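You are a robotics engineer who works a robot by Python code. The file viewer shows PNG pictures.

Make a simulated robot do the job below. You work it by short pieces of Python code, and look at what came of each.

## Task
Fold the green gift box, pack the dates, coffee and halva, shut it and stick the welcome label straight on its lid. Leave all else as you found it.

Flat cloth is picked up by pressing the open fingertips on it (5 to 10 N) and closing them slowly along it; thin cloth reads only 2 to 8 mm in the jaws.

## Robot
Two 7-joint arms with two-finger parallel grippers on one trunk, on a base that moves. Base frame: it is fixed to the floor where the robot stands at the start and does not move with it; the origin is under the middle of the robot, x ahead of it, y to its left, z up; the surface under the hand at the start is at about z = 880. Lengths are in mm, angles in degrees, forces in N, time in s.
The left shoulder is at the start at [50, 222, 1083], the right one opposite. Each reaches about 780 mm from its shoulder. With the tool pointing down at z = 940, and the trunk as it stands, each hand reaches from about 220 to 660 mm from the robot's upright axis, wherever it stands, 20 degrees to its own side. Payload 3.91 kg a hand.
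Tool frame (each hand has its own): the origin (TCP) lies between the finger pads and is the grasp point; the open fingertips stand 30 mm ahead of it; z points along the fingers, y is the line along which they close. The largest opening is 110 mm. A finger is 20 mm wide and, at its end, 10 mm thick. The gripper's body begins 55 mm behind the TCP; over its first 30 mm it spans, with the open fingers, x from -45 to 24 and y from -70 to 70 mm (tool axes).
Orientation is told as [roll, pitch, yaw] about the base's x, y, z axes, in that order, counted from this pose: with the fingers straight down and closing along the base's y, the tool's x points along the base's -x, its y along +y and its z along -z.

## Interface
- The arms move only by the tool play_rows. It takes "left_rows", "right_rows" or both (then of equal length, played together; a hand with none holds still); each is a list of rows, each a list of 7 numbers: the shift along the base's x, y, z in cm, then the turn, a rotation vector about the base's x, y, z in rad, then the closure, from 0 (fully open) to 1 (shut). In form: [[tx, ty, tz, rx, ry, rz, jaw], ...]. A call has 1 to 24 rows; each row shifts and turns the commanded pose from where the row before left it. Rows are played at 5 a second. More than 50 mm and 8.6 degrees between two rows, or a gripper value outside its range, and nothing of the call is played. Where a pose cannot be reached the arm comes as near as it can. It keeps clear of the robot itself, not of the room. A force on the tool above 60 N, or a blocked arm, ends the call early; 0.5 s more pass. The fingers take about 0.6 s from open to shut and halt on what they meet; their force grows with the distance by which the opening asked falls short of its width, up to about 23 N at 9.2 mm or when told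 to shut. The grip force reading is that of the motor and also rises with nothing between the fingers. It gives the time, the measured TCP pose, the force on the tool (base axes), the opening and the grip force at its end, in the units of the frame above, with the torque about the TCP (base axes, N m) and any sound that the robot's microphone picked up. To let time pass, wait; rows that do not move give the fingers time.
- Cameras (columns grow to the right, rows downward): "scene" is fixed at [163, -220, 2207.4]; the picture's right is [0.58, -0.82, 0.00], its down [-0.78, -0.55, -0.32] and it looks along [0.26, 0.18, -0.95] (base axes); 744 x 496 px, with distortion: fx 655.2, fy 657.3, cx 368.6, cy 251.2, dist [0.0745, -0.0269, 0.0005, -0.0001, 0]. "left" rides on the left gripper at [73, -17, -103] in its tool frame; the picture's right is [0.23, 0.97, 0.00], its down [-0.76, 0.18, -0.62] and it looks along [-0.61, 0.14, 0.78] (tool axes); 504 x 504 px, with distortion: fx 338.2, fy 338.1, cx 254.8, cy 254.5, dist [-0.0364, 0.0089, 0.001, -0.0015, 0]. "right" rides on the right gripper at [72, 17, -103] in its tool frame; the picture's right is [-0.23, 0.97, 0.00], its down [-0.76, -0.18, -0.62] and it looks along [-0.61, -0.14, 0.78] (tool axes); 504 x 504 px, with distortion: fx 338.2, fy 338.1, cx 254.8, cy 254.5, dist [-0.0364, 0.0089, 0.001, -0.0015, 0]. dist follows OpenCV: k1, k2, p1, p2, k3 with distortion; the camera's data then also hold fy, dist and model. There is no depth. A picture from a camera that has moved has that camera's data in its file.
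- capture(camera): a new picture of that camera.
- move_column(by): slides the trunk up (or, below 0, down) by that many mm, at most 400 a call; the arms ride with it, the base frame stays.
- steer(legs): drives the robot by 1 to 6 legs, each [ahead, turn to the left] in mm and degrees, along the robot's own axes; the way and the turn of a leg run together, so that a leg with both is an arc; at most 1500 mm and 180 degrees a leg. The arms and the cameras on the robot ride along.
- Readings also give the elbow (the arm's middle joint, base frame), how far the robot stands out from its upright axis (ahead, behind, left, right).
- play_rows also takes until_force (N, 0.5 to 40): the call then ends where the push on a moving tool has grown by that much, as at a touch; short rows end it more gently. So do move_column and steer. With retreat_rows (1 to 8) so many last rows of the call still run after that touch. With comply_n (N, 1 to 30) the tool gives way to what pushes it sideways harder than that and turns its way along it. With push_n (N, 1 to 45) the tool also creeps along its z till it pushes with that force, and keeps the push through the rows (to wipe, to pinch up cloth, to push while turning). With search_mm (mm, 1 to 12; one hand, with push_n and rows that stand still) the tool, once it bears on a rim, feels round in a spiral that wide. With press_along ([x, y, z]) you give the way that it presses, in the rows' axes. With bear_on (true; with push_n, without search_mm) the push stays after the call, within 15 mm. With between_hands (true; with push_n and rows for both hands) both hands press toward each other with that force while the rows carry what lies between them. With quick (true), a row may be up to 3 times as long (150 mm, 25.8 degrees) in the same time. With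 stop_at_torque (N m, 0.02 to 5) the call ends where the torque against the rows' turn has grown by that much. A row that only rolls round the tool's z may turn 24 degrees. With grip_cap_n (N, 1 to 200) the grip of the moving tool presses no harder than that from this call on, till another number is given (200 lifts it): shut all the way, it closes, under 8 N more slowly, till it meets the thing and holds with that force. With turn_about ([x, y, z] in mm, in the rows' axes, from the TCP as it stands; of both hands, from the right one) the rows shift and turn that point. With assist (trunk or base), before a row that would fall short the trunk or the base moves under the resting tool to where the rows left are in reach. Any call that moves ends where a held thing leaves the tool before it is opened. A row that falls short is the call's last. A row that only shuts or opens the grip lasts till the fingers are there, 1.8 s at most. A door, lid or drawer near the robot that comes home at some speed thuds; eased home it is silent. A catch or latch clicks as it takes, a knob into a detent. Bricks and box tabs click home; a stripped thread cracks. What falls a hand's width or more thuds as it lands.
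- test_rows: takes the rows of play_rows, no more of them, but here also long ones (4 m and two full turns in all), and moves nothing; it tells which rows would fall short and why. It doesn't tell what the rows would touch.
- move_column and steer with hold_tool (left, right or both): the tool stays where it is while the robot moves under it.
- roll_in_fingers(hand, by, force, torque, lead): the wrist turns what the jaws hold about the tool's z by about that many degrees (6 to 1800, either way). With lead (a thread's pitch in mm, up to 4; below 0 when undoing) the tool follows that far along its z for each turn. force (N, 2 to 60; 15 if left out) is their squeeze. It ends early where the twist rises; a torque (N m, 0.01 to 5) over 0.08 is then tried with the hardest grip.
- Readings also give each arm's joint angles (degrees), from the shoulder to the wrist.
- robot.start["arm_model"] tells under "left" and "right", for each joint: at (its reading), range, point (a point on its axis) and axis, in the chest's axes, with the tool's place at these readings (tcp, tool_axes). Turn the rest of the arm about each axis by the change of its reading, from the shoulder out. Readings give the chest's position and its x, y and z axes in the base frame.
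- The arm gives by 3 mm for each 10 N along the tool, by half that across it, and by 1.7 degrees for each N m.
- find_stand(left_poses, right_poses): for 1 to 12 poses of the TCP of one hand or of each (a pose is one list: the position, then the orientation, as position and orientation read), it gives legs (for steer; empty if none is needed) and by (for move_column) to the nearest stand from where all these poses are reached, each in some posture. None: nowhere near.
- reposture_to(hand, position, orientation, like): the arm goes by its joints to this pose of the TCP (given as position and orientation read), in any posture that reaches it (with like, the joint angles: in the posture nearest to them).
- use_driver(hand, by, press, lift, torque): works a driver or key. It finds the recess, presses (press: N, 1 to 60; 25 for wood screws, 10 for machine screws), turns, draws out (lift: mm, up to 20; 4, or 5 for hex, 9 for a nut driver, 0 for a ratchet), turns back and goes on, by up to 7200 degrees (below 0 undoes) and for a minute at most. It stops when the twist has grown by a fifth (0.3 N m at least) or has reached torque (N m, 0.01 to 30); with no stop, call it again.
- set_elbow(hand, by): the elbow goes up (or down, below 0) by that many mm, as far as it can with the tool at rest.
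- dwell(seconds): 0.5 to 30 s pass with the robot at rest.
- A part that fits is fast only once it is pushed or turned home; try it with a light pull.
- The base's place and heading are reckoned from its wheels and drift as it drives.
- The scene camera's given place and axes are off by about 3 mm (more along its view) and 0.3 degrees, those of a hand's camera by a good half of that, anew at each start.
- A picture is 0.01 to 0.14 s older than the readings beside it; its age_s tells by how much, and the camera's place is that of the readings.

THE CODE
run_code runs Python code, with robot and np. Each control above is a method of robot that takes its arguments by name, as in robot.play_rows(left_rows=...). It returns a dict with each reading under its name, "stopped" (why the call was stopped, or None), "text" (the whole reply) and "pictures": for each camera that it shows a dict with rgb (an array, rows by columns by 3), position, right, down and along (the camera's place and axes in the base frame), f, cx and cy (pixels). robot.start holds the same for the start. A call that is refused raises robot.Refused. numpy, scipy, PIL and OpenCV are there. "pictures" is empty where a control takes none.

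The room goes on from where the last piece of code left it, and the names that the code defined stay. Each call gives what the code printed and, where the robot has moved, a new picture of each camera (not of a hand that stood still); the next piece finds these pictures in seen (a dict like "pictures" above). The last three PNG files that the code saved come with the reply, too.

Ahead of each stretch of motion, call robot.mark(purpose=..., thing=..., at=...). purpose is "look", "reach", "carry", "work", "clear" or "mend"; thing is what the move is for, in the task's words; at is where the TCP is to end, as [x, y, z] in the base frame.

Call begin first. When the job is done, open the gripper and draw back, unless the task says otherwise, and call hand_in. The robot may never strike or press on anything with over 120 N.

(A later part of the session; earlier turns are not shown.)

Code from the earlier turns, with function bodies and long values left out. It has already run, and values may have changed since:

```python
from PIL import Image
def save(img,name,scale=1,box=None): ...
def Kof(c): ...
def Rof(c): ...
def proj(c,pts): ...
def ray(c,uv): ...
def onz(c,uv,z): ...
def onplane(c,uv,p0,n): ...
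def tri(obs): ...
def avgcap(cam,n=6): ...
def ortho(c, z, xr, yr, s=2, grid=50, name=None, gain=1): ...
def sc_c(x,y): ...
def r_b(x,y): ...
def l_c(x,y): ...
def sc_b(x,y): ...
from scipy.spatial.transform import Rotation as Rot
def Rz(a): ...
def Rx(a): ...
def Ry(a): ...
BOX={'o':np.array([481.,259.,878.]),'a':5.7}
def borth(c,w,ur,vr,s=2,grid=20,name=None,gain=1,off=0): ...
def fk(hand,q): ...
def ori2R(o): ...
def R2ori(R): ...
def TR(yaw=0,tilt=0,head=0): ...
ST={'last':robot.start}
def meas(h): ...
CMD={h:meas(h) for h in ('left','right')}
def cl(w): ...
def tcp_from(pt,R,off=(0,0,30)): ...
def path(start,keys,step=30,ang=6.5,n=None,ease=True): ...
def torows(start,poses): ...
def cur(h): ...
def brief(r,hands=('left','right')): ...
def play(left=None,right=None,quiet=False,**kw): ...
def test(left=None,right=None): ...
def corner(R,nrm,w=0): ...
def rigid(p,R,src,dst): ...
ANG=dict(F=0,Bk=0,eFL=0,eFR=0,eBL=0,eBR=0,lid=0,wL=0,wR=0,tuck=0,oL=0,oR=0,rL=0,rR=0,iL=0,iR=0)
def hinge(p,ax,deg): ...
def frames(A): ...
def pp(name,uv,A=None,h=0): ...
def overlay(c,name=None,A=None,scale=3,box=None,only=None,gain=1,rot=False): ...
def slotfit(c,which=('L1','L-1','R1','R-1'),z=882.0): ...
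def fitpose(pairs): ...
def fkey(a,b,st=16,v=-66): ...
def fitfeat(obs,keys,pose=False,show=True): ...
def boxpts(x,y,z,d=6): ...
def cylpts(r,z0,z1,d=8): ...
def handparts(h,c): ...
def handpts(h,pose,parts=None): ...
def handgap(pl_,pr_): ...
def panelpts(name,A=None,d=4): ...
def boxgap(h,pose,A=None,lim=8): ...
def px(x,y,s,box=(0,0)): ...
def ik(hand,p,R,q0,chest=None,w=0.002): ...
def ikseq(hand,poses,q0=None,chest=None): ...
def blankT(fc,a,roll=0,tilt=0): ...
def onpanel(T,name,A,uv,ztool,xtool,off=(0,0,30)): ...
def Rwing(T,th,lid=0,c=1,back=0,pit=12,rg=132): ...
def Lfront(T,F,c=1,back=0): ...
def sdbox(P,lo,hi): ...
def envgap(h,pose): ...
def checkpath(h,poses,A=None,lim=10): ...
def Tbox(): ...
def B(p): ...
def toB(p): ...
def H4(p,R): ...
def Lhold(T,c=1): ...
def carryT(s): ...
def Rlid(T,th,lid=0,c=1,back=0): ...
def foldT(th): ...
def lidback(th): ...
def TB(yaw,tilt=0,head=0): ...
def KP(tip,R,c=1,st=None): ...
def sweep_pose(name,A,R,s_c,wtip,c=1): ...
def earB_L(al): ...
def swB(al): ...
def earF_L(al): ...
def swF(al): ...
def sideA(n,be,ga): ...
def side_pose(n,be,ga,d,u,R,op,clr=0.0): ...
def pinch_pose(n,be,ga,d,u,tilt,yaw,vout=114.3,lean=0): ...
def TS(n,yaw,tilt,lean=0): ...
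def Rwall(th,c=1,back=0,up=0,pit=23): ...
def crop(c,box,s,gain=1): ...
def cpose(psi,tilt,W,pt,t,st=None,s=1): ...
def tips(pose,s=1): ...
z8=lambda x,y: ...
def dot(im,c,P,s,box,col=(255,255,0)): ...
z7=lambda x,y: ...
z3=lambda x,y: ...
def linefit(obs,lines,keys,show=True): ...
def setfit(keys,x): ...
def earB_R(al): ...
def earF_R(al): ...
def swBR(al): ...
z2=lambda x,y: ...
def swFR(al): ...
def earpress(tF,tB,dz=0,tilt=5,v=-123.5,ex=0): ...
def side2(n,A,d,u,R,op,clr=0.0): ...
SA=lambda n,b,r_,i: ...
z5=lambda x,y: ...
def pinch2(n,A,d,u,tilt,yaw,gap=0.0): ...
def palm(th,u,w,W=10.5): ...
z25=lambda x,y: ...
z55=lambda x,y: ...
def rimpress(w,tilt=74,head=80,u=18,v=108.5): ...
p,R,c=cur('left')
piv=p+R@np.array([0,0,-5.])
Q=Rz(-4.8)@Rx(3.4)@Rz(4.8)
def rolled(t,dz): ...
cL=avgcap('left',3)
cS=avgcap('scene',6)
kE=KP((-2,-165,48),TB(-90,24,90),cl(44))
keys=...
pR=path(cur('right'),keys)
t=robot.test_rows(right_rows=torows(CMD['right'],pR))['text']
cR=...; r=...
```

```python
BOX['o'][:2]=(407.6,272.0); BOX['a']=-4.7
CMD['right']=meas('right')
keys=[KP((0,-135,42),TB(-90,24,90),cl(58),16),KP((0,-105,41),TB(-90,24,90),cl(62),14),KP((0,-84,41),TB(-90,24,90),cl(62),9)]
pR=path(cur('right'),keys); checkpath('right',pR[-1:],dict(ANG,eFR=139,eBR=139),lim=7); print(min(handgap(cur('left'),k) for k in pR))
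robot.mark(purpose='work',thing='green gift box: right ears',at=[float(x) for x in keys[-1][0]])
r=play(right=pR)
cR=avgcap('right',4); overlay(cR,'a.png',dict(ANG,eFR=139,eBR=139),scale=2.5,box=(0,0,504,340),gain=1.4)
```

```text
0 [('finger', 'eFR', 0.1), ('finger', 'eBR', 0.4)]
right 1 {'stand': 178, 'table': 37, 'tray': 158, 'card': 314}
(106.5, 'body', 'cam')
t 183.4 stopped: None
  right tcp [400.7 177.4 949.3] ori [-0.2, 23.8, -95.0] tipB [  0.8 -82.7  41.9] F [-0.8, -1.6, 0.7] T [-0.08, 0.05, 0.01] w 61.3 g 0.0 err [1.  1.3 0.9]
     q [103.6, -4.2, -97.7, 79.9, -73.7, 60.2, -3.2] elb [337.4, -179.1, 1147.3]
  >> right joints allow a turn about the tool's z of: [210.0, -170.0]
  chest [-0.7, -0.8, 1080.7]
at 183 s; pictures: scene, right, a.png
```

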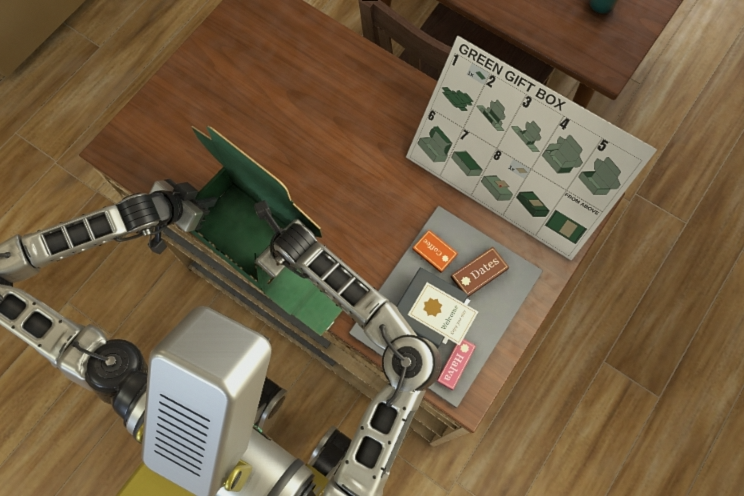

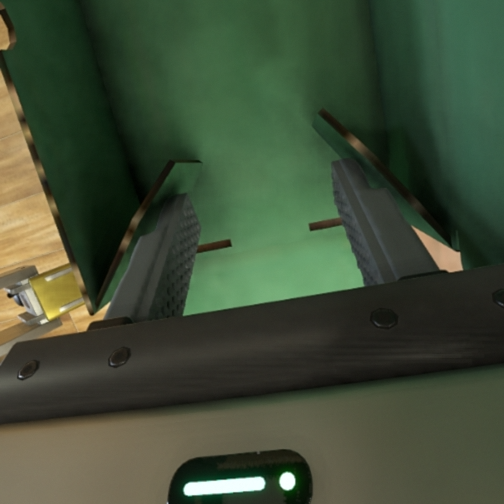

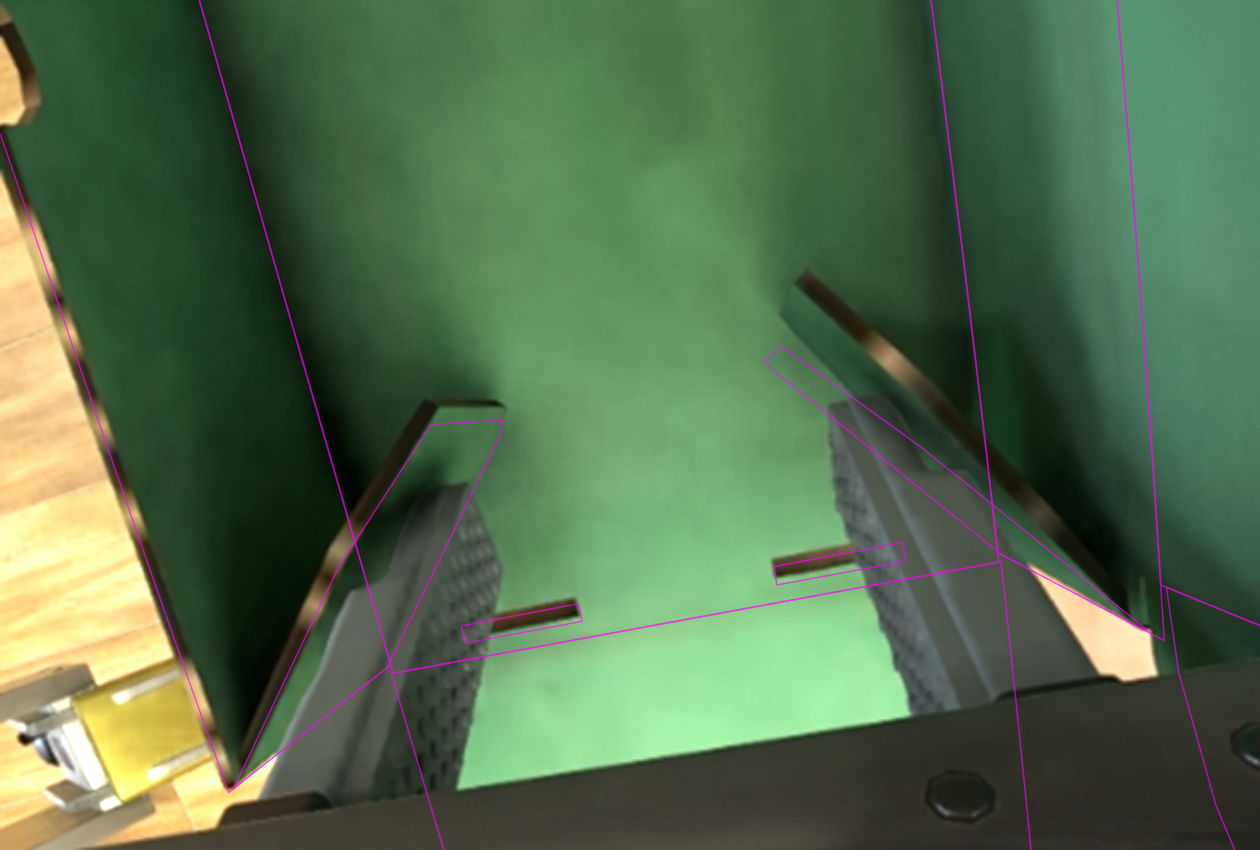

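```python
keys=[KP((-2.5,-84,41),TB(-90,24,90),cl(90))]
p,R,c=cur('right'); k=keys[0]
pR=[(p+(k[0]-p)*t,R,c+(k[2]-c)*t) for t in (0.3,0.6,0.85,1,1)]
r=play(right=pR); brief(r,('left',))
cR=avgcap('right',4); overlay(cR,'a.png',dict(ANG,eFR=160,eBR=160),scale=2.5,box=(0,0,504,340),gain=1.4)
```

```text
t 185.2 stopped: None
  right tcp [396.6 177.5 949. ] ori [0.3, 24.1, -94.7] tipB [ -3.1 -82.8  41.6] F [-0.4, -0.2, 0.3] T [0.02, -0.05, 0.0] w 89.9 g 0.1 err [-0.6  1.2  0.6]
     q [103.9, -4.0, -97.9, 81.0, -74.2, 59.6, -2.2] elb [337.2, -182.6, 1147.4]
  >> right joints allow a turn about the tool's z of: [210.0, -170.0]
  chest [-0.7, -0.7, 1080.6]
t 185.2 stopped: None
  left tcp [402.4 380.5 925.1] ori [0.4, -37.0, -4.7] tipB [  4.  107.9  21.1] F [0.8, 1.4, 13.2] T [0.07, 1.01, -0.03] w 9.0 g 22.8 err [-0.4  0.1  3.4]
     q [77.1, 97.6, -79.2, 128.3, -109.2, 55.1, -147.1] elb [31.5, 520.6, 1085.9]
  >> right joints allow a turn about the tool's z of: [210.0, -170.0]
  chest [-0.7, -0.7, 1080.6]
at 185 s; pictures: scene, right, a.png
```

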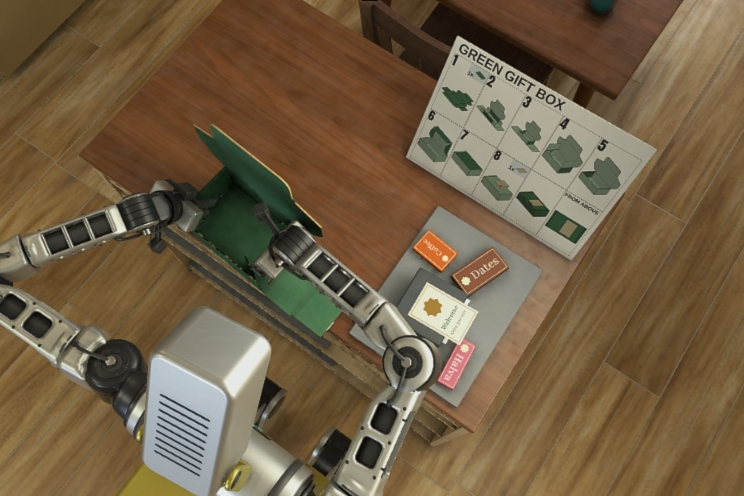

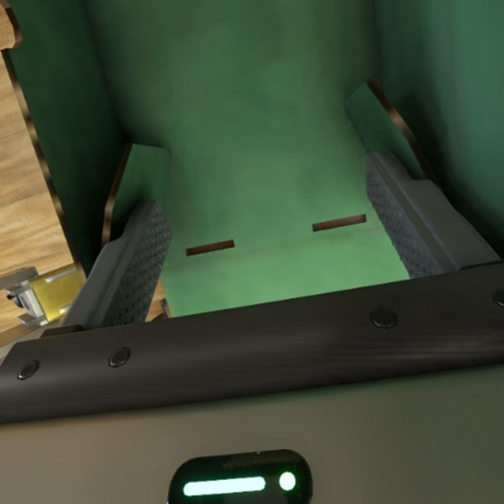

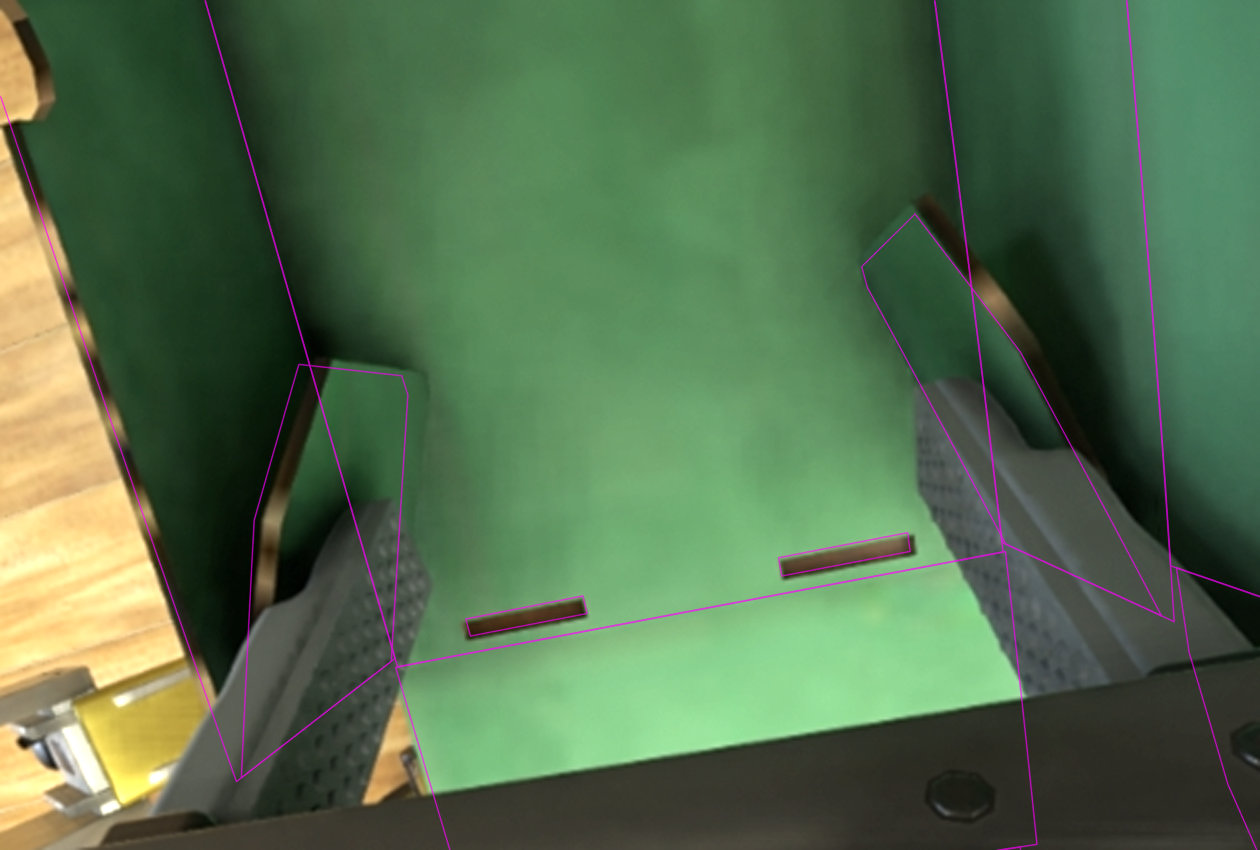

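```python
k=KP((-4.3,-83,41),TB(-90,24,90),cl(102)); p,R,c=cur('right')
pR=[(p+(k[0]-p)*t,R,c+(k[2]-c)*t) for t in (0.5,0.9,1,1,1,1,1,1)]
r=play(right=pR)
cR=avgcap('right',2); overlay(cR,'b.png',dict(ANG,eFR=167,eBR=167),scale=2,box=(0,0,504,340),gain=1.4)
keys=[KP((-3,-90,41),TB(-90,24,90),cl(70),8),KP((-2,-116,42),TB(-90,24,90),cl(52),10),KP((-6,-150,46),TB(-90,25,90),cl(36),18)]
robot.mark(purpose='clear',thing='green gift box: right ears',at=[float(x) for x in keys[-1][0]])
r=play(right=path(cur('right'),keys))
cR=avgcap('right',4); overlay(cR,'a.png',dict(ANG,eFR=86,eBR=86),scale=2.5,box=(0,0,504,340),gain=1.4)
```

```text
t 186.9 stopped: None
  right tcp [394.7 178.6 949.5] ori [0.0, 24.0, -94.8] tipB [ -5.2 -81.9  42.1] F [1.1, 0.9, 1.8] T [0.02, -0.02, -0.02] w 101.5 g 0.2 err [-0.8  1.1  1.1]
     q [103.9, -4.2, -97.8, 81.1, -74.1, 59.6, -1.8] elb [335.5, -182.0, 1151.1]
  >> right joints allow a turn about the tool's z of: [200.0, -170.0]
  chest [-0.7, -0.7, 1080.6]
t 189.2 stopped: None
  right tcp [388.9 112.2 952.4] ori [0.1, 24.8, -94.9] tipB [  -5.4 -148.2   45.2] F [-0.6, 0.6, -0.6] T [0.0, -0.01, -0.01] w 35.7 g 0.1 err [ 0.6  1.8 -0.8]
     q [105.2, 9.1, -98.2, 96.2, -75.7, 58.2, 0.0] elb [339.1, -252.2, 1157.7]
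  >> right joints allow a turn about the tool's z of: [240.0, -170.0]
  chest [-0.7, -0.8, 1080.6]
at 189 s; pictures: scene, right, b.png, a.png
```

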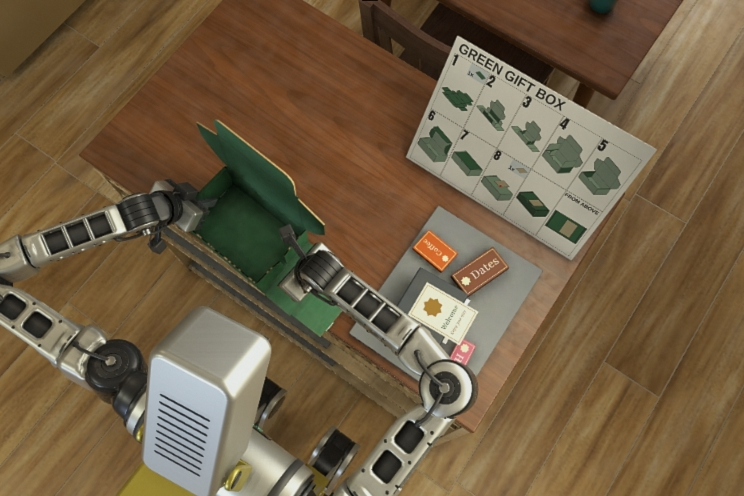

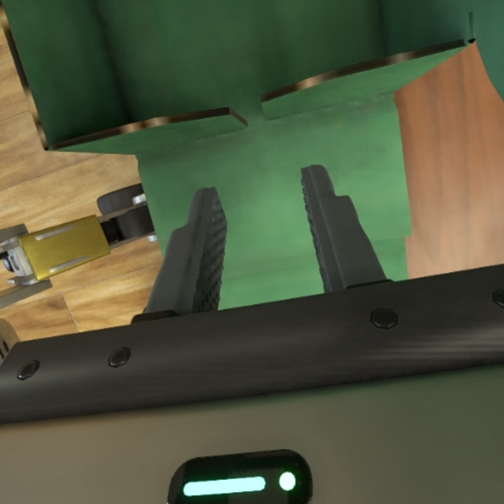

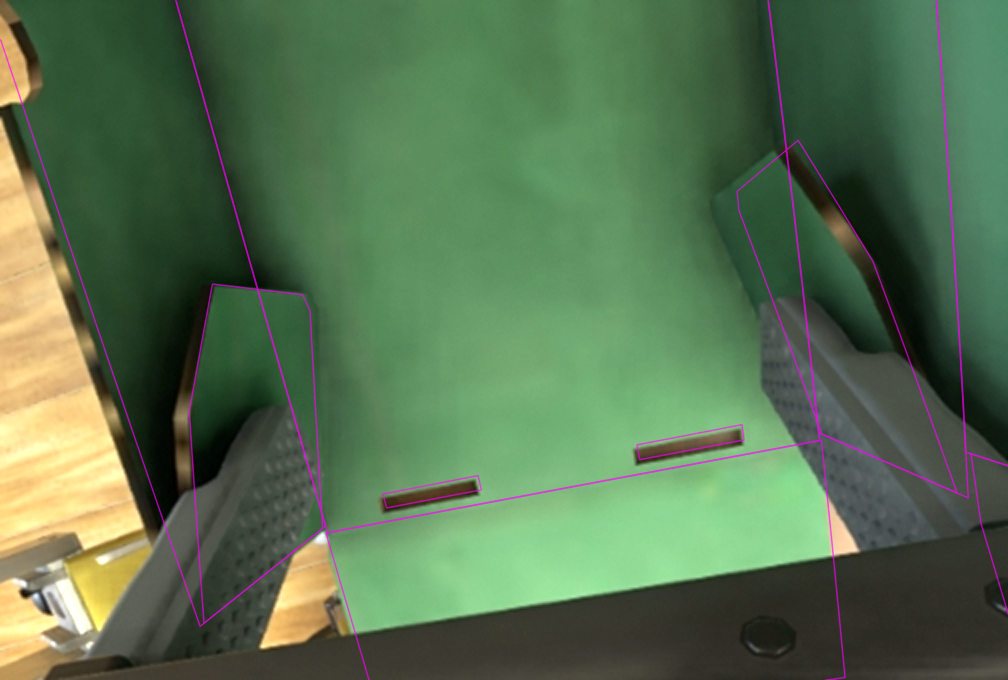

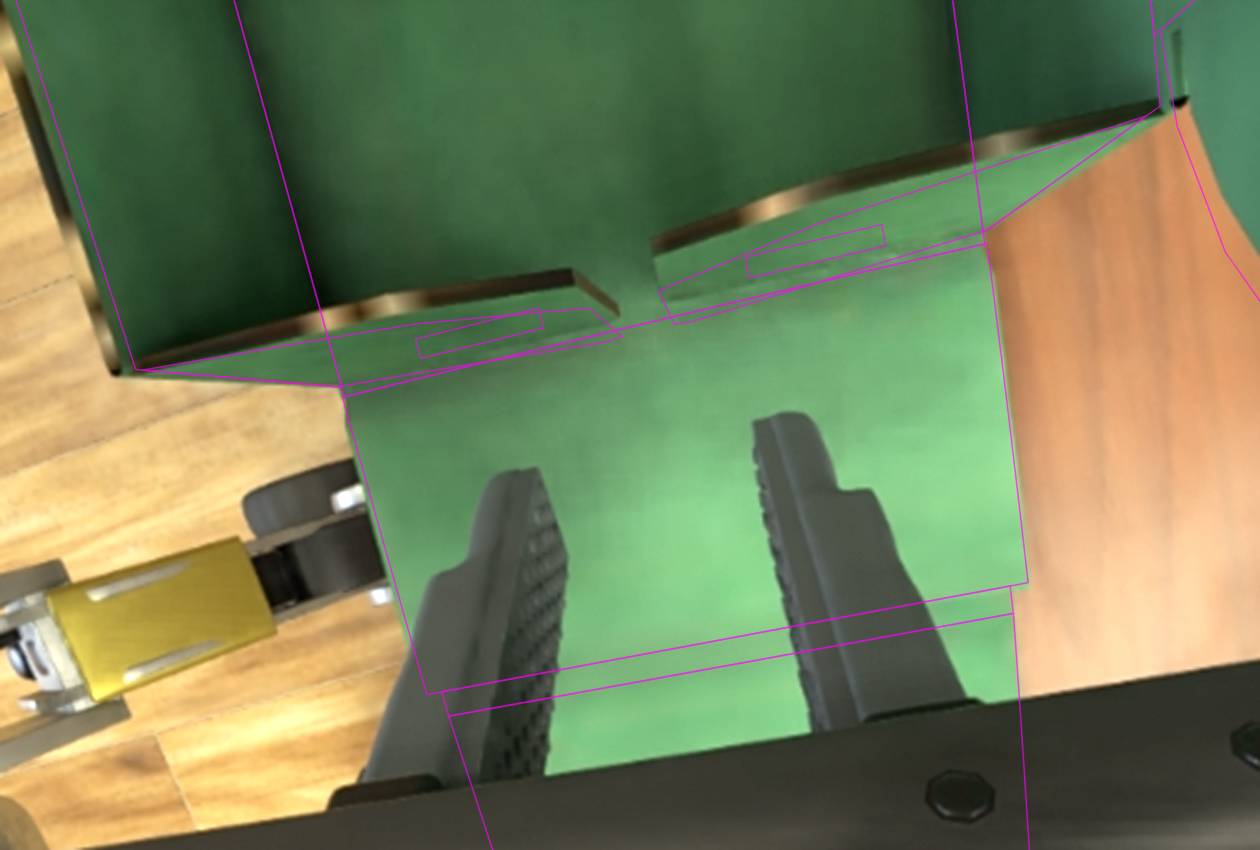

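```python
ANG.update(F=87.5,Bk=87.5,eFR=93,eBR=93,oR=0,rR=0,iR=0)
BOX['o'][:2]=(408.2,272.0); BOX['a']=-4.7
CMD['right']=meas('right')
def mir(v): return (v[0],-v[1],v[2])
RA=[KP((-52,-215,40),TB(-90,28,90),1),KP((-92,-256,8),TB(-90,30,90),1),KP((-90,-258,-28),TB(-90,30,90),1,18),KP((-70,-252,-37),TB(-90,30,90),1,14)]
RL=[(KP((-70,-254,-9),TS('R',-90,30),1,16),(6,2,2)),(KP((-68,-250,19),TS('R',-88,30),1,18),(14,6,6)),(KP((-61,-237,49),TS('R',-76,30),1,20),(24,8,8)),(KP((-50,-217,78),TS('R',-58,29),1,20),(36,12,12))]
for b,g,d,u,yaw,tl,op in ((50,14,55,-36,-40,27,0),(64,16,50,-24,-24,25,10),(78,19,45,-12,-11,24,28),(89,23,42,-4,-3,23,44),(90,32,42,0,0,23,52)):
    RL.append((side2('R',SA('R',b,g,g),d,u,TS('R',yaw,tl),op)+(18,),(b,g,g)))
for b,g,d,tl in ((90,42,44,25),(90,52,46,20),(90,61,48,14)):
    RL.append((pinch2('R',SA('R',b,g,g),d,0,tl,0,0.4)+(13,),(b,g,g)))
for k,a in RL: print(a,toB(k[0]+k[1][:,2]*30).round(0),round(110*(1-k[2])),[t[1:] for t in tips(k,-1)[::2]],boxgap('right',k,SA('R',*a),5)[0],envgap('right',k)['table'],handgap(cur('left'),k))
pA=path(cur('right'),RA); checkpath('right',pA,lim=7)
fin=[pinch2('R',SA('R',90,62,114),58,0,-3.4,0,0)]
q=ikseq('right',RA+[k for k,a in RL]+fin)
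```

```text
(6, 2, 2) [ -70. -254.   -9.] 0 [array([-245.3,   -4. ]), array([-245.3,   -4. ])] [('finger', 'iR', 1.5)] 7 (273.6, 'body', 'cam')
(14, 6, 6) [ -68. -250.   19.] 0 [array([-241.3,   24. ]), array([-241.3,   24. ])] [('finger', 'iR', 2.9)] 16 (271.1, 'body', 'cam')
(24, 8, 8) [ -61. -237.   49.] 0 [array([-228.6,   53.9]), array([-228.6,   53.9])] [('finger', 'iR', 1.4)] 45 (258.0, 'body', 'cam')
(36, 12, 12) [ -50. -217.   78.] 0 [array([-209.6,   82.1]), array([-209.6,   82.1])] [('finger', 'iR', 3.6)] 71 (243.2, 'body', 'cam')
(50, 14, 14) [ -36. -190.  114.] 0 [array([-184.4,  116.8]), array([-184.4,  116.8])] [('finger', 'iR', 2.2)] 107 (220.9, 'body', 'finger')
(64, 16, 16) [ -27. -159.  122.] 10 [array([-159.5,  121.4]), array([-151.2,  125.3])] [('finger', 'iR', 3.0)] 114 (186.2, 'body', 'finger')
(78, 19, 19) [ -15. -130.  117.] 28 [array([-141. ,  112.2]), array([-115.9,  123.4])] [('finger', 'iR', 2.6)] 107 (150.3, 'body', 'finger')
(89, 23, 23) [  -5. -109.  105.] 44 [array([-128.5,   96.3]), array([-88.1, 113.5])] [('finger', 'iR', 2.5)] 92 (122.3, 'body', 'finger')
(90, 32, 32) [   0. -100.   90.] 52 [array([-123.5,   80. ]), array([-75.6, 100.4])] [('finger', 'iR', 2.2)] 76 (110.1, 'body', 'finger')
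(90, 42, 42) [ -0. -90.  74.] 55 [array([-114.4,   62.3]), array([-64.7,  85.5])] [('finger', 'oR', 1.0), ('finger', 'iR', 1.4)] 58 (100.9, 'body', 'finger')
(90, 52, 52) [ -0. -88.  59.] 55 [array([-114.3,   50.1]), array([-62.6,  68.9])] [('finger', 'oR', 1.2), ('finger', 'iR', 0.5)] 47 (100.6, 'body', 'finger')
(90, 61, 61) [  0. -90.  48.] 50 [array([-114.3,   41.4]), array([-65.6,  53.6])] [('finger', 'oR', 1.7), ('finger', 'iR', 2.1)] 39 (92.4, 'body', 'body')
8 [('finger', 'iR', 5.2)]
9 [('finger', 'iR', 1.3)]
10 [('finger', 'iR', 1.1)]
right 11 {'stand': 43, 'table': 3, 'tray': -6, 'card': 334}
[ 106.   24. -100.  118.  -82.   53.    8.] err 0.0 elb [ 319. -326. 1156.] wr [ 330.  -41. 1114.]
[ 104.   33. -104.  132.  -94.   49.   16.] err 0.0 elb [ 304. -367. 1138.] wr [ 287.  -85. 1079.]
[  99.   32. -108.  131. -102.   46.   17.] err 0.0 elb [ 309. -366. 1116.] wr [ 288.  -87. 1043.]
[  98.   31. -108.  127. -100.   45.   13.] err 0.0 elb [ 312. -362. 1110.] wr [ 309.  -83. 1034.]
[ 101.   33. -105.  128.  -94.   48.   11.] err 0.0 elb [ 307. -367. 1125.] wr [ 309.  -85. 1062.]
[ 104.   32. -102.  127.  -88.   50.    8.] err 0.0 elb [ 305. -366. 1139.] wr [ 311.  -81. 1090.]
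[106.  30. -97. 123. -82.  53.  -6.] err 0.0 elb [ 307. -356. 1150.] wr [ 319.  -69. 1120.]
[107.  26. -93. 117. -77.  58. -26.] err 0.0 elb [ 315. -335. 1159.] wr [ 332.  -46. 1150.]
[108.  19. -88. 107. -73.  65. -46.] err 0.0 elb [ 322. -301. 1171.] wr [ 349.  -14. 1190.]
[108.  11. -87.  98. -73.  69. -63.] err 0.0 elb [ 330. -263. 1174.] wr [ 360.   23. 1201.]
[107.   5. -87.  90. -73.  71. -79.] err 0.0 elb [ 335. -230. 1168.] wr [ 375.   54. 1198.]
[105.   0. -87.  83. -75.  72. -89.] err 0.0 elb [ 336. -205. 1159.] wr [ 387.   78. 1187.]
[104.  -1. -88.  81. -76.  71. -93.] err 0.0 elb [ 338. -195. 1151.] wr [ 393.   87. 1173.]
[101.  -2. -89.  81. -78.  67. -92.] err 0.0 elb [ 340. -193. 1139.] wr [ 393.   90. 1153.]
[102.  -6. -91.  77. -77.  71. -93.] err 0.0 elb [ 338. -174. 1140.] wr [ 395.  109. 1146.]
[102. -10. -93.  72. -76.  75. -94.] err 0.0 elb [ 333. -152. 1141.] wr [ 396.  129. 1141.]
[102. -21. -98.  57. -74.  89. -99.] err 0.0 elb [ 315.  -98. 1135.] wr [ 400.  178. 1120.]
at 189 s; pictures: none, as the robot has not moved
```

```python
RA=[KP((-52,-215,40),TB(-90,28,90),1),KP((-93,-257,8),TB(-90,30,90),1),KP((-91,-260,-24),TB(-90,30,90),1,18),KP((-72,-256,-32),TB(-90,30,90),1,14)]
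pA=path(cur('right'),RA); checkpath('right',pA,lim=6)
P=handpts('right',RA[-1]); print({k:(round(v[:,2].min()),round(v[v[:,2]<884][:,0].max()) if (v[:,2]<884).any() else None) for k,v in P.items()})
t=robot.test_rows(right_rows=torows(CMD['right'],pA))['text']; print(t)
robot.mark(purpose='reach',thing='green gift box: right side wall',at=[float(x) for x in RA[-1][0]])
r=play(right=pA)
cR=avgcap('right',4); overlay(cR,'a.png',None,scale=2.5,box=(0,0,504,340),gain=1.4)
```

```text
8 [('finger', 'iR', 1.9)]
9 [('finger', 'iR', 1.9)]
right 10 {'stand': 45, 'table': 6, 'tray': -1, 'card': 335}
{'finger': (843, 330), 'body': (899, None), 'cam': (983, None), 'wrist': (963, None)}
every row is in reach
t 191.5 stopped: None
  right tcp [312.    8.4 873.1] ori [-0.1, 30.0, -94.7] tipB [ -74.3 -255.6  -32.9] F [-1.8, -1.4, -0.3] T [0.0, -0.04, 0.03] w 0.0 g 18.3 err [-2.2  0.6 -0.9]
     q [100.9, 31.5, -110.6, 128.0, -98.6, 43.3, 13.6] elb [311.9, -363.2, 1126.0]
  >> right joints allow a turn about the tool's z of: [160.0, -270.0]
  chest [-1.0, -1.0, 1082.1]
at 192 s; pictures: scene, right, a.png
```

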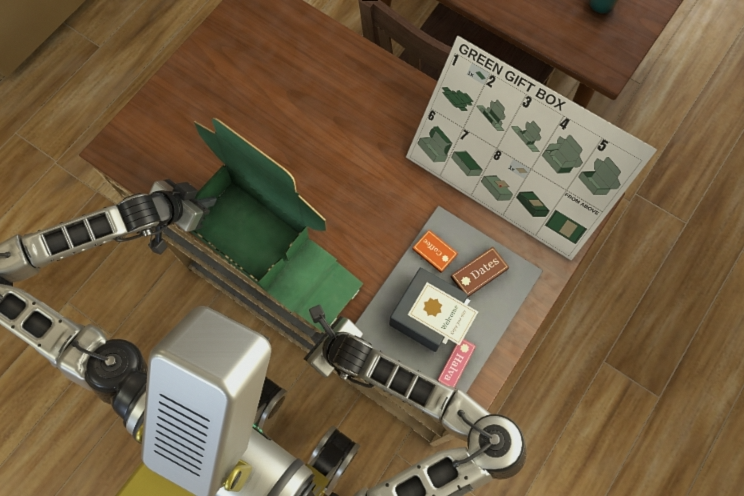

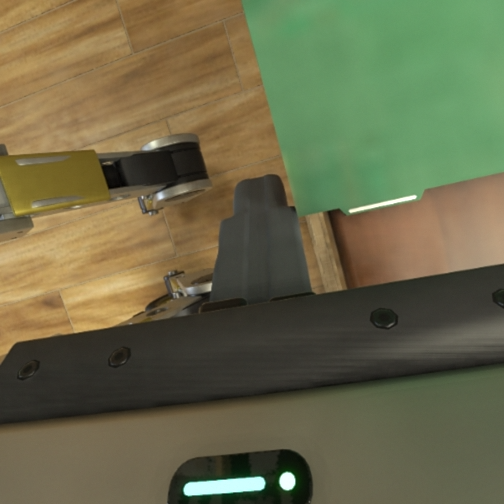

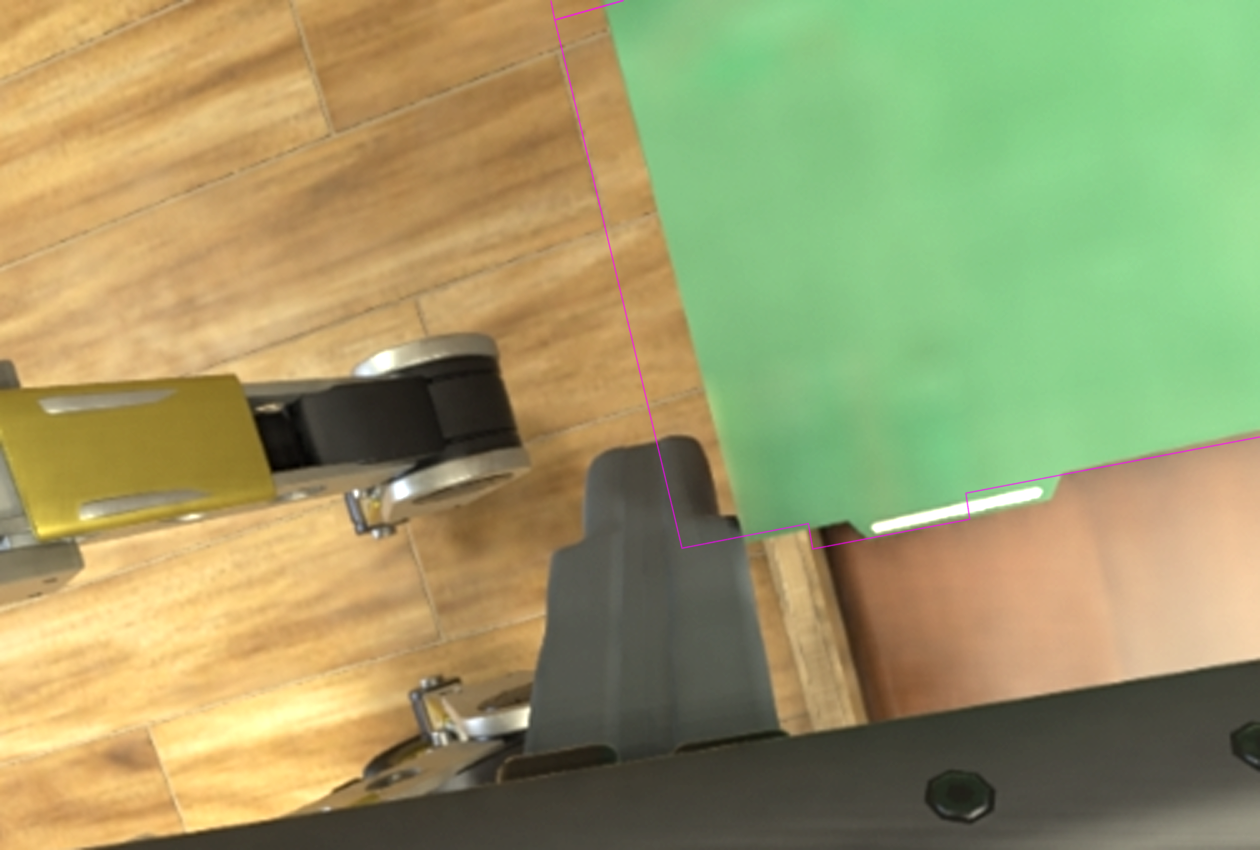

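```python
z25=lambda x,y: px(x,y,2.5,(0,0,504,340))
for nm,q,z in (('corner',(746,541),882.5),('edge',(610,20),882.5),('table',(822,530),880),('table',(864,718),880),('tab',(869,538),882.5)):
    P=np.ravel(onz(cR,z25(*q),z)); print(nm,P.round(1),toB(P).round(1))
print(CMD['right'][0],meas('right')[0]); brief(ST['last'],('left',))
cS=avgcap('scene',6); overlay(cS,'b.png',None,scale=5,box=(170,100,380,345),gain=1.3)
```

```text
corner [330.1  13.8 882.5] [ -56.6 -263.7    2.5]
edge [331.   82.7 882.5] [ -61.4 -195.     2.5]
table [340.5  12.3 880. ] [ -46.2 -264.4    0. ]
table [339.7 -14.9 880. ] [ -44.8 -291.6    0. ]
tab [346.    9.8 882.5] [ -40.5 -266.5    2.5]
[314.2   7.8 874. ] [312.    8.4 873.1]
t 191.5 stopped: None
  left tcp [401.7 382.7 924.4] ori [0.4, -37.0, -3.3] tipB [  2.5 110.4  20.4] F [0.8, 2.9, 14.1] T [0.12, 0.85, 0.58] w 9.0 g 23.3 err [-1.1  2.3  2.7]
     q [77.0, 97.6, -79.3, 128.6, -110.5, 55.4, -145.1] elb [33.2, 519.3, 1088.1]
  >> right joints allow a turn about the tool's z of: [160.0, -270.0]
  chest [-1.0, -1.0, 1082.1]
at 192 s; pictures: b.png
```

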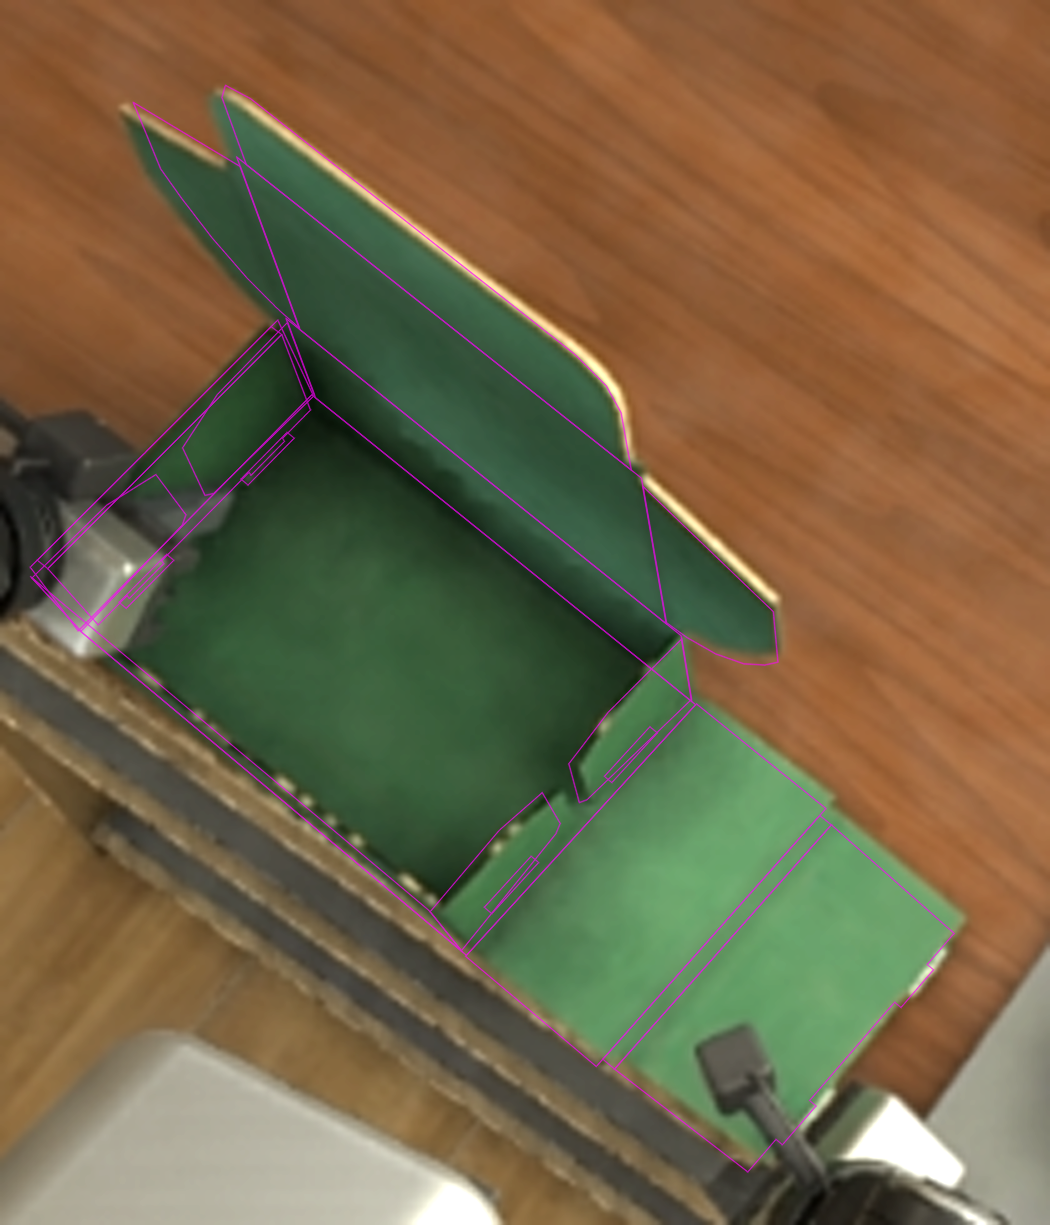

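```python
BOX['o'][:2]=(406.5,272.0); BOX['a']=-5.6
pl,Rl,cl_=cur('left'); kL=(pl,Rz(-1.5)@Rl,1)
p,R,c=cur('right')
keys=[(p+[0,-10,0],R,1,5),(p+[7,-10,0],R,1,5),KP((-62,-256,-9),TS('R',-90,30),1,12),KP((-57,-250,19),TS('R',-88,30),1,14)]
pR=path(cur('right'),keys); print(len(pR),[envgap('right',k)['table'] for k in pR])
pL=[(pl,Rz(-1.5*min(1,max(0,(i-0.5)/2.5)))@Rl,1) for i in range(len(pR))]
robot.mark(purpose='work',thing='green gift box: right side wall',at=[float(x) for x in keys[-1][0]])
r=play(left=pL,right=pR)
cR=avgcap('right',4); overlay(cR,'a.png',SA('R',14,6,6),scale=2.5,box=(0,0,504,340),gain=1.2)
```

```text
10 [6, 6, 5, 0, -1, 2, 5, 5, 10, 14]
t 193.8 stopped: None
  left tcp [401.2 381.  925.1] ori [0.1, -36.9, -5.8] tipB [  2.1 108.   21.1] F [0.2, 0.8, 14.5] T [0.05, 0.94, 0.18] w 8.9 g 22.8 err [-1.6  0.6  3.4]
     q [76.9, 97.8, -79.2, 127.8, -107.9, 54.2, -149.3] elb [30.6, 521.1, 1089.6]
  right tcp [323.3  14.  925.3] ori [0.9, 30.1, -93.5] tipB [ -57.7 -249.8   19.3] F [0.0, -1.0, -0.2] T [0.02, -0.02, -0.01] w 0.0 g 18.2 err [-0.6  0.2  0.3]
     q [106.5, 31.7, -104.9, 126.2, -86.9, 47.4, 7.9] elb [302.6, -364.0, 1150.1]
  >> left joints allow a turn about the tool's z of: [20.0, -320.0]
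  >> right joints allow a turn about the tool's z of: [260.0, -180.0]
  chest [-1.0, -1.1, 1082.4]
at 194 s; pictures: scene, right, a.png
```

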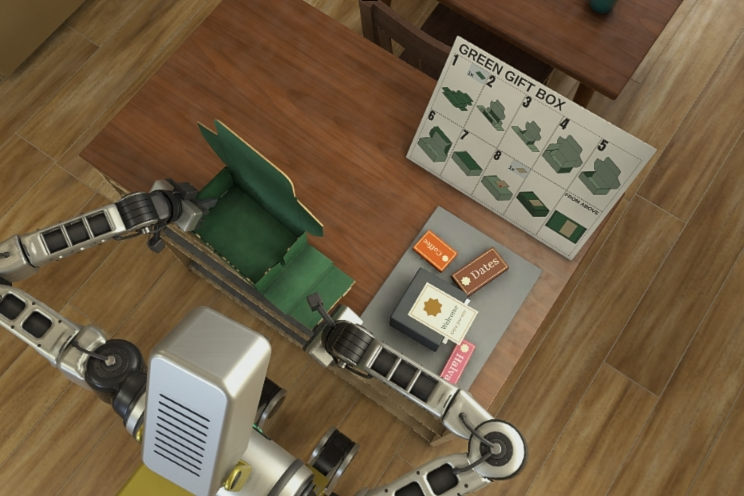

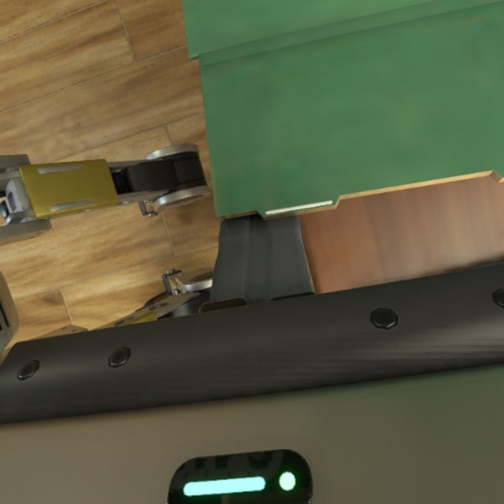

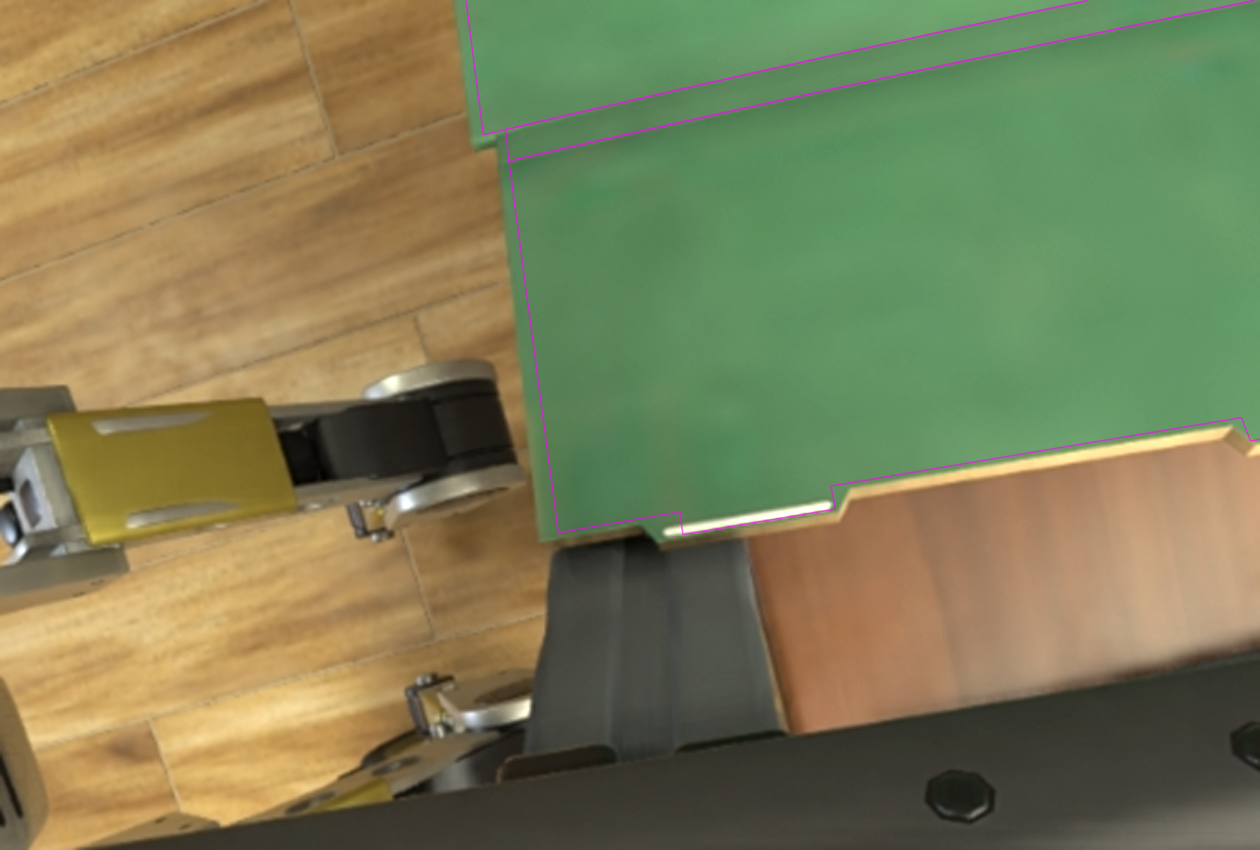

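```python
BOX['o'][:2]=(405.5,271.3); BOX['a']=-5.8
RL=[(KP((-52,-237,49),TS('R',-76,30),1,20),(24,8,8)),(KP((-44,-216,80),TS('R',-58,29),1,20),(36,12,12))]
for b,g,d,u,yaw,tl,op in ((50,14,53,-33,-40,27,0),(64,16,49,-22,-24,25,10),(78,19,45,-11,-11,24,28),(89,23,42,-3,-3,23,44),(90,32,42,0,0,23,52)):
    RL.append((side2('R',SA('R',b,g,g),d,u,TS('R',yaw,tl),op)+(18,),(b,g,g)))
for b,g,d,tl in ((90,42,44,26),(90,53,46,20)):
    RL.append((pinch2('R',SA('R',b,g,g),d,0,tl,0,0.6)+(12,),(b,g,g)))
pR0=path(cur('right'),[k for k,a in RL],ang=7); n=len(pR0); print(n)
o0=BOX['o'].copy(); o1=np.array([430,212,880.]); da=5.8
def G(f,k): Q=Rz(da*f); return (o0+(o1-o0)*f+Q@(k[0]-o0),Q@k[1],k[2])
s=np.clip((np.arange(1,n+1)-3)/(0.6*n-1),0,1); f=s*s*(3-2*s); print(f.round(2))
pl,Rl,_=cur('left')
dz=np.interp(np.arange(1,n+1),[0,2,4,0.6*n+1,0.6*n+4],[0,0,3,3,0.5])
pR=[G(a,k) for a,k in zip(f,pR0)]; pL=[G(a,(pl+[0,0,d],Rl,1)) for a,d in zip(f,dz)]
print(min(envgap('right',k)['stand'] for k in pR),min(handgap(a,b) for a,b in zip(pL,pR)))
print(robot.test_rows(left_rows=torows(CMD['left'],pL[:24]),right_rows=torows(CMD['right'],pR[:24]))['text'])
ikseq('left',pL[::5]+pL[-1:]); ikseq('right',pR[::4]+pR[-1:])
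```

```text
18
[0.  0.  0.  0.  0.1 0.2 0.4 0.5 0.7 0.8 0.9 1.  1.  1.  1.  1.  1.  1. ]
41 (101.7, 'body', 'finger')
every row is in reach
[  77.   98.  -80.  128. -109.   53. -150.] err 0.0 elb [  29.  519. 1091.] wr [ 288.  392. 1073.]
[  77.   96.  -79.  129. -111.   56. -144.] err 0.0 elb [  41.  519. 1088.] wr [ 291.  376. 1076.]
[  77.   87.  -79.  133. -120.   64. -129.] err 0.0 elb [  83.  517. 1079.] wr [ 300.  327. 1076.]
[  77.   86.  -79.  133. -121.   65. -127.] err 0.0 elb [  89.  517. 1077.] wr [ 301.  320. 1073.]
[  77.   86.  -79.  133. -121.   65. -127.] err 0.0 elb [  89.  517. 1077.] wr [ 301.  320. 1073.]
[ 107.   31. -103.  125.  -85.   48.    4.] err 0.0 elb [ 304. -360. 1157.] wr [ 316.  -77. 1100.]
[109.  26. -95. 116. -75.  57. -29.] err 0.0 elb [ 311. -337. 1169.] wr [ 336.  -50. 1155.]
[107.  21. -88. 101. -69.  69. -68.] err 0.0 elb [ 321. -312. 1167.] wr [ 385.  -32. 1198.]
[ 104.   11.  -87.   85.  -71.   74. -101.] err 0.0 elb [ 336. -258. 1154.] wr [ 425.   15. 1189.]
[ 100.    6.  -91.   82.  -75.   71. -105.] err 0.0 elb [ 343. -233. 1134.] wr [ 430.   42. 1147.]
[ 100.    5.  -91.   81.  -75.   72. -104.] err 0.0 elb [ 343. -227. 1135.] wr [ 430.   48. 1145.]
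at 194 s; pictures: scene
```

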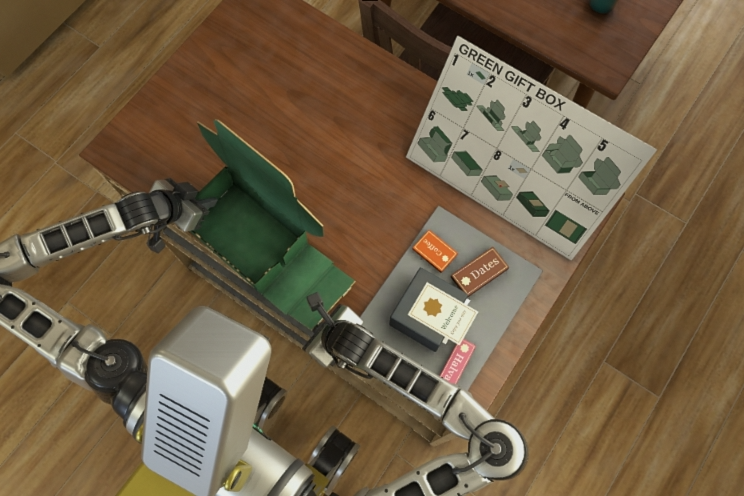

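```python
pR0=path(cur('right'),[k for k,a in RL],ang=7,n=21); n=21
s=np.clip((np.arange(1,n+1)-3)/(0.6*n-1),0,1); f=s*s*(3-2*s)
dz=np.interp(np.arange(1,n+1),[0,2,4,0.6*n+1,0.6*n+4],[0,0,3,3,0.5])
pR=[G(a,k) for a,k in zip(f,pR0)]; pL=[G(a,(pl+[0,0,d],Rl,1)) for a,d in zip(f,dz)]
robot.mark(purpose='work',thing='green gift box: right side wall',at=[float(x) for x in pR[-1][0]])
r=play(left=pL,right=pR)
BOX['o'][:]=o1; BOX['a']=0.0; ANG.update(oR=90,rR=53,iR=53,eFR=92,eBR=92)
cR=avgcap('right',4); overlay(cR,'a.png',None,scale=2.5,box=(0,0,504,340),gain=1.3)
Image.fromarray(crop(cR,(90,0,230,120),8,1.8)).save('b.png')
```

```text
t 198.5 stopped: None
  left tcp [416.7 322.3 924.8] ori [0.5, -37.1, -0.7] tipB [24.  53.7 20.9] F [1.3, 4.9, 13.1] T [0.03, 1.04, -0.14] w 9.0 g 22.9 err [0.4 2.  2.6]
     q [76.9, 86.1, -77.4, 132.9, -119.6, 65.8, -127.6] elb [92.4, 514.9, 1074.0]
  right tcp [429.  113.3 966.3] ori [20.2, 0.2, 0.1] tipB [  38.2 -144.5   58.1] F [-0.6, -0.5, 0.6] T [0.06, -0.04, 0.0] w 55.8 g 0.1 err [-1.   0.3  0.3]
     q [100.4, 5.0, -90.9, 81.4, -74.7, 72.0, -104.3] elb [343.7, -228.5, 1133.9]
  >> left joints allow a turn about the tool's z of: [40.0, -290.0]
  >> right joints allow a turn about the tool's z of: [320.0, -70.0]
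  chest [-1.5, 0.7, 1080.4]
at 199 s; pictures: scene, right, left, a.png, b.png
```

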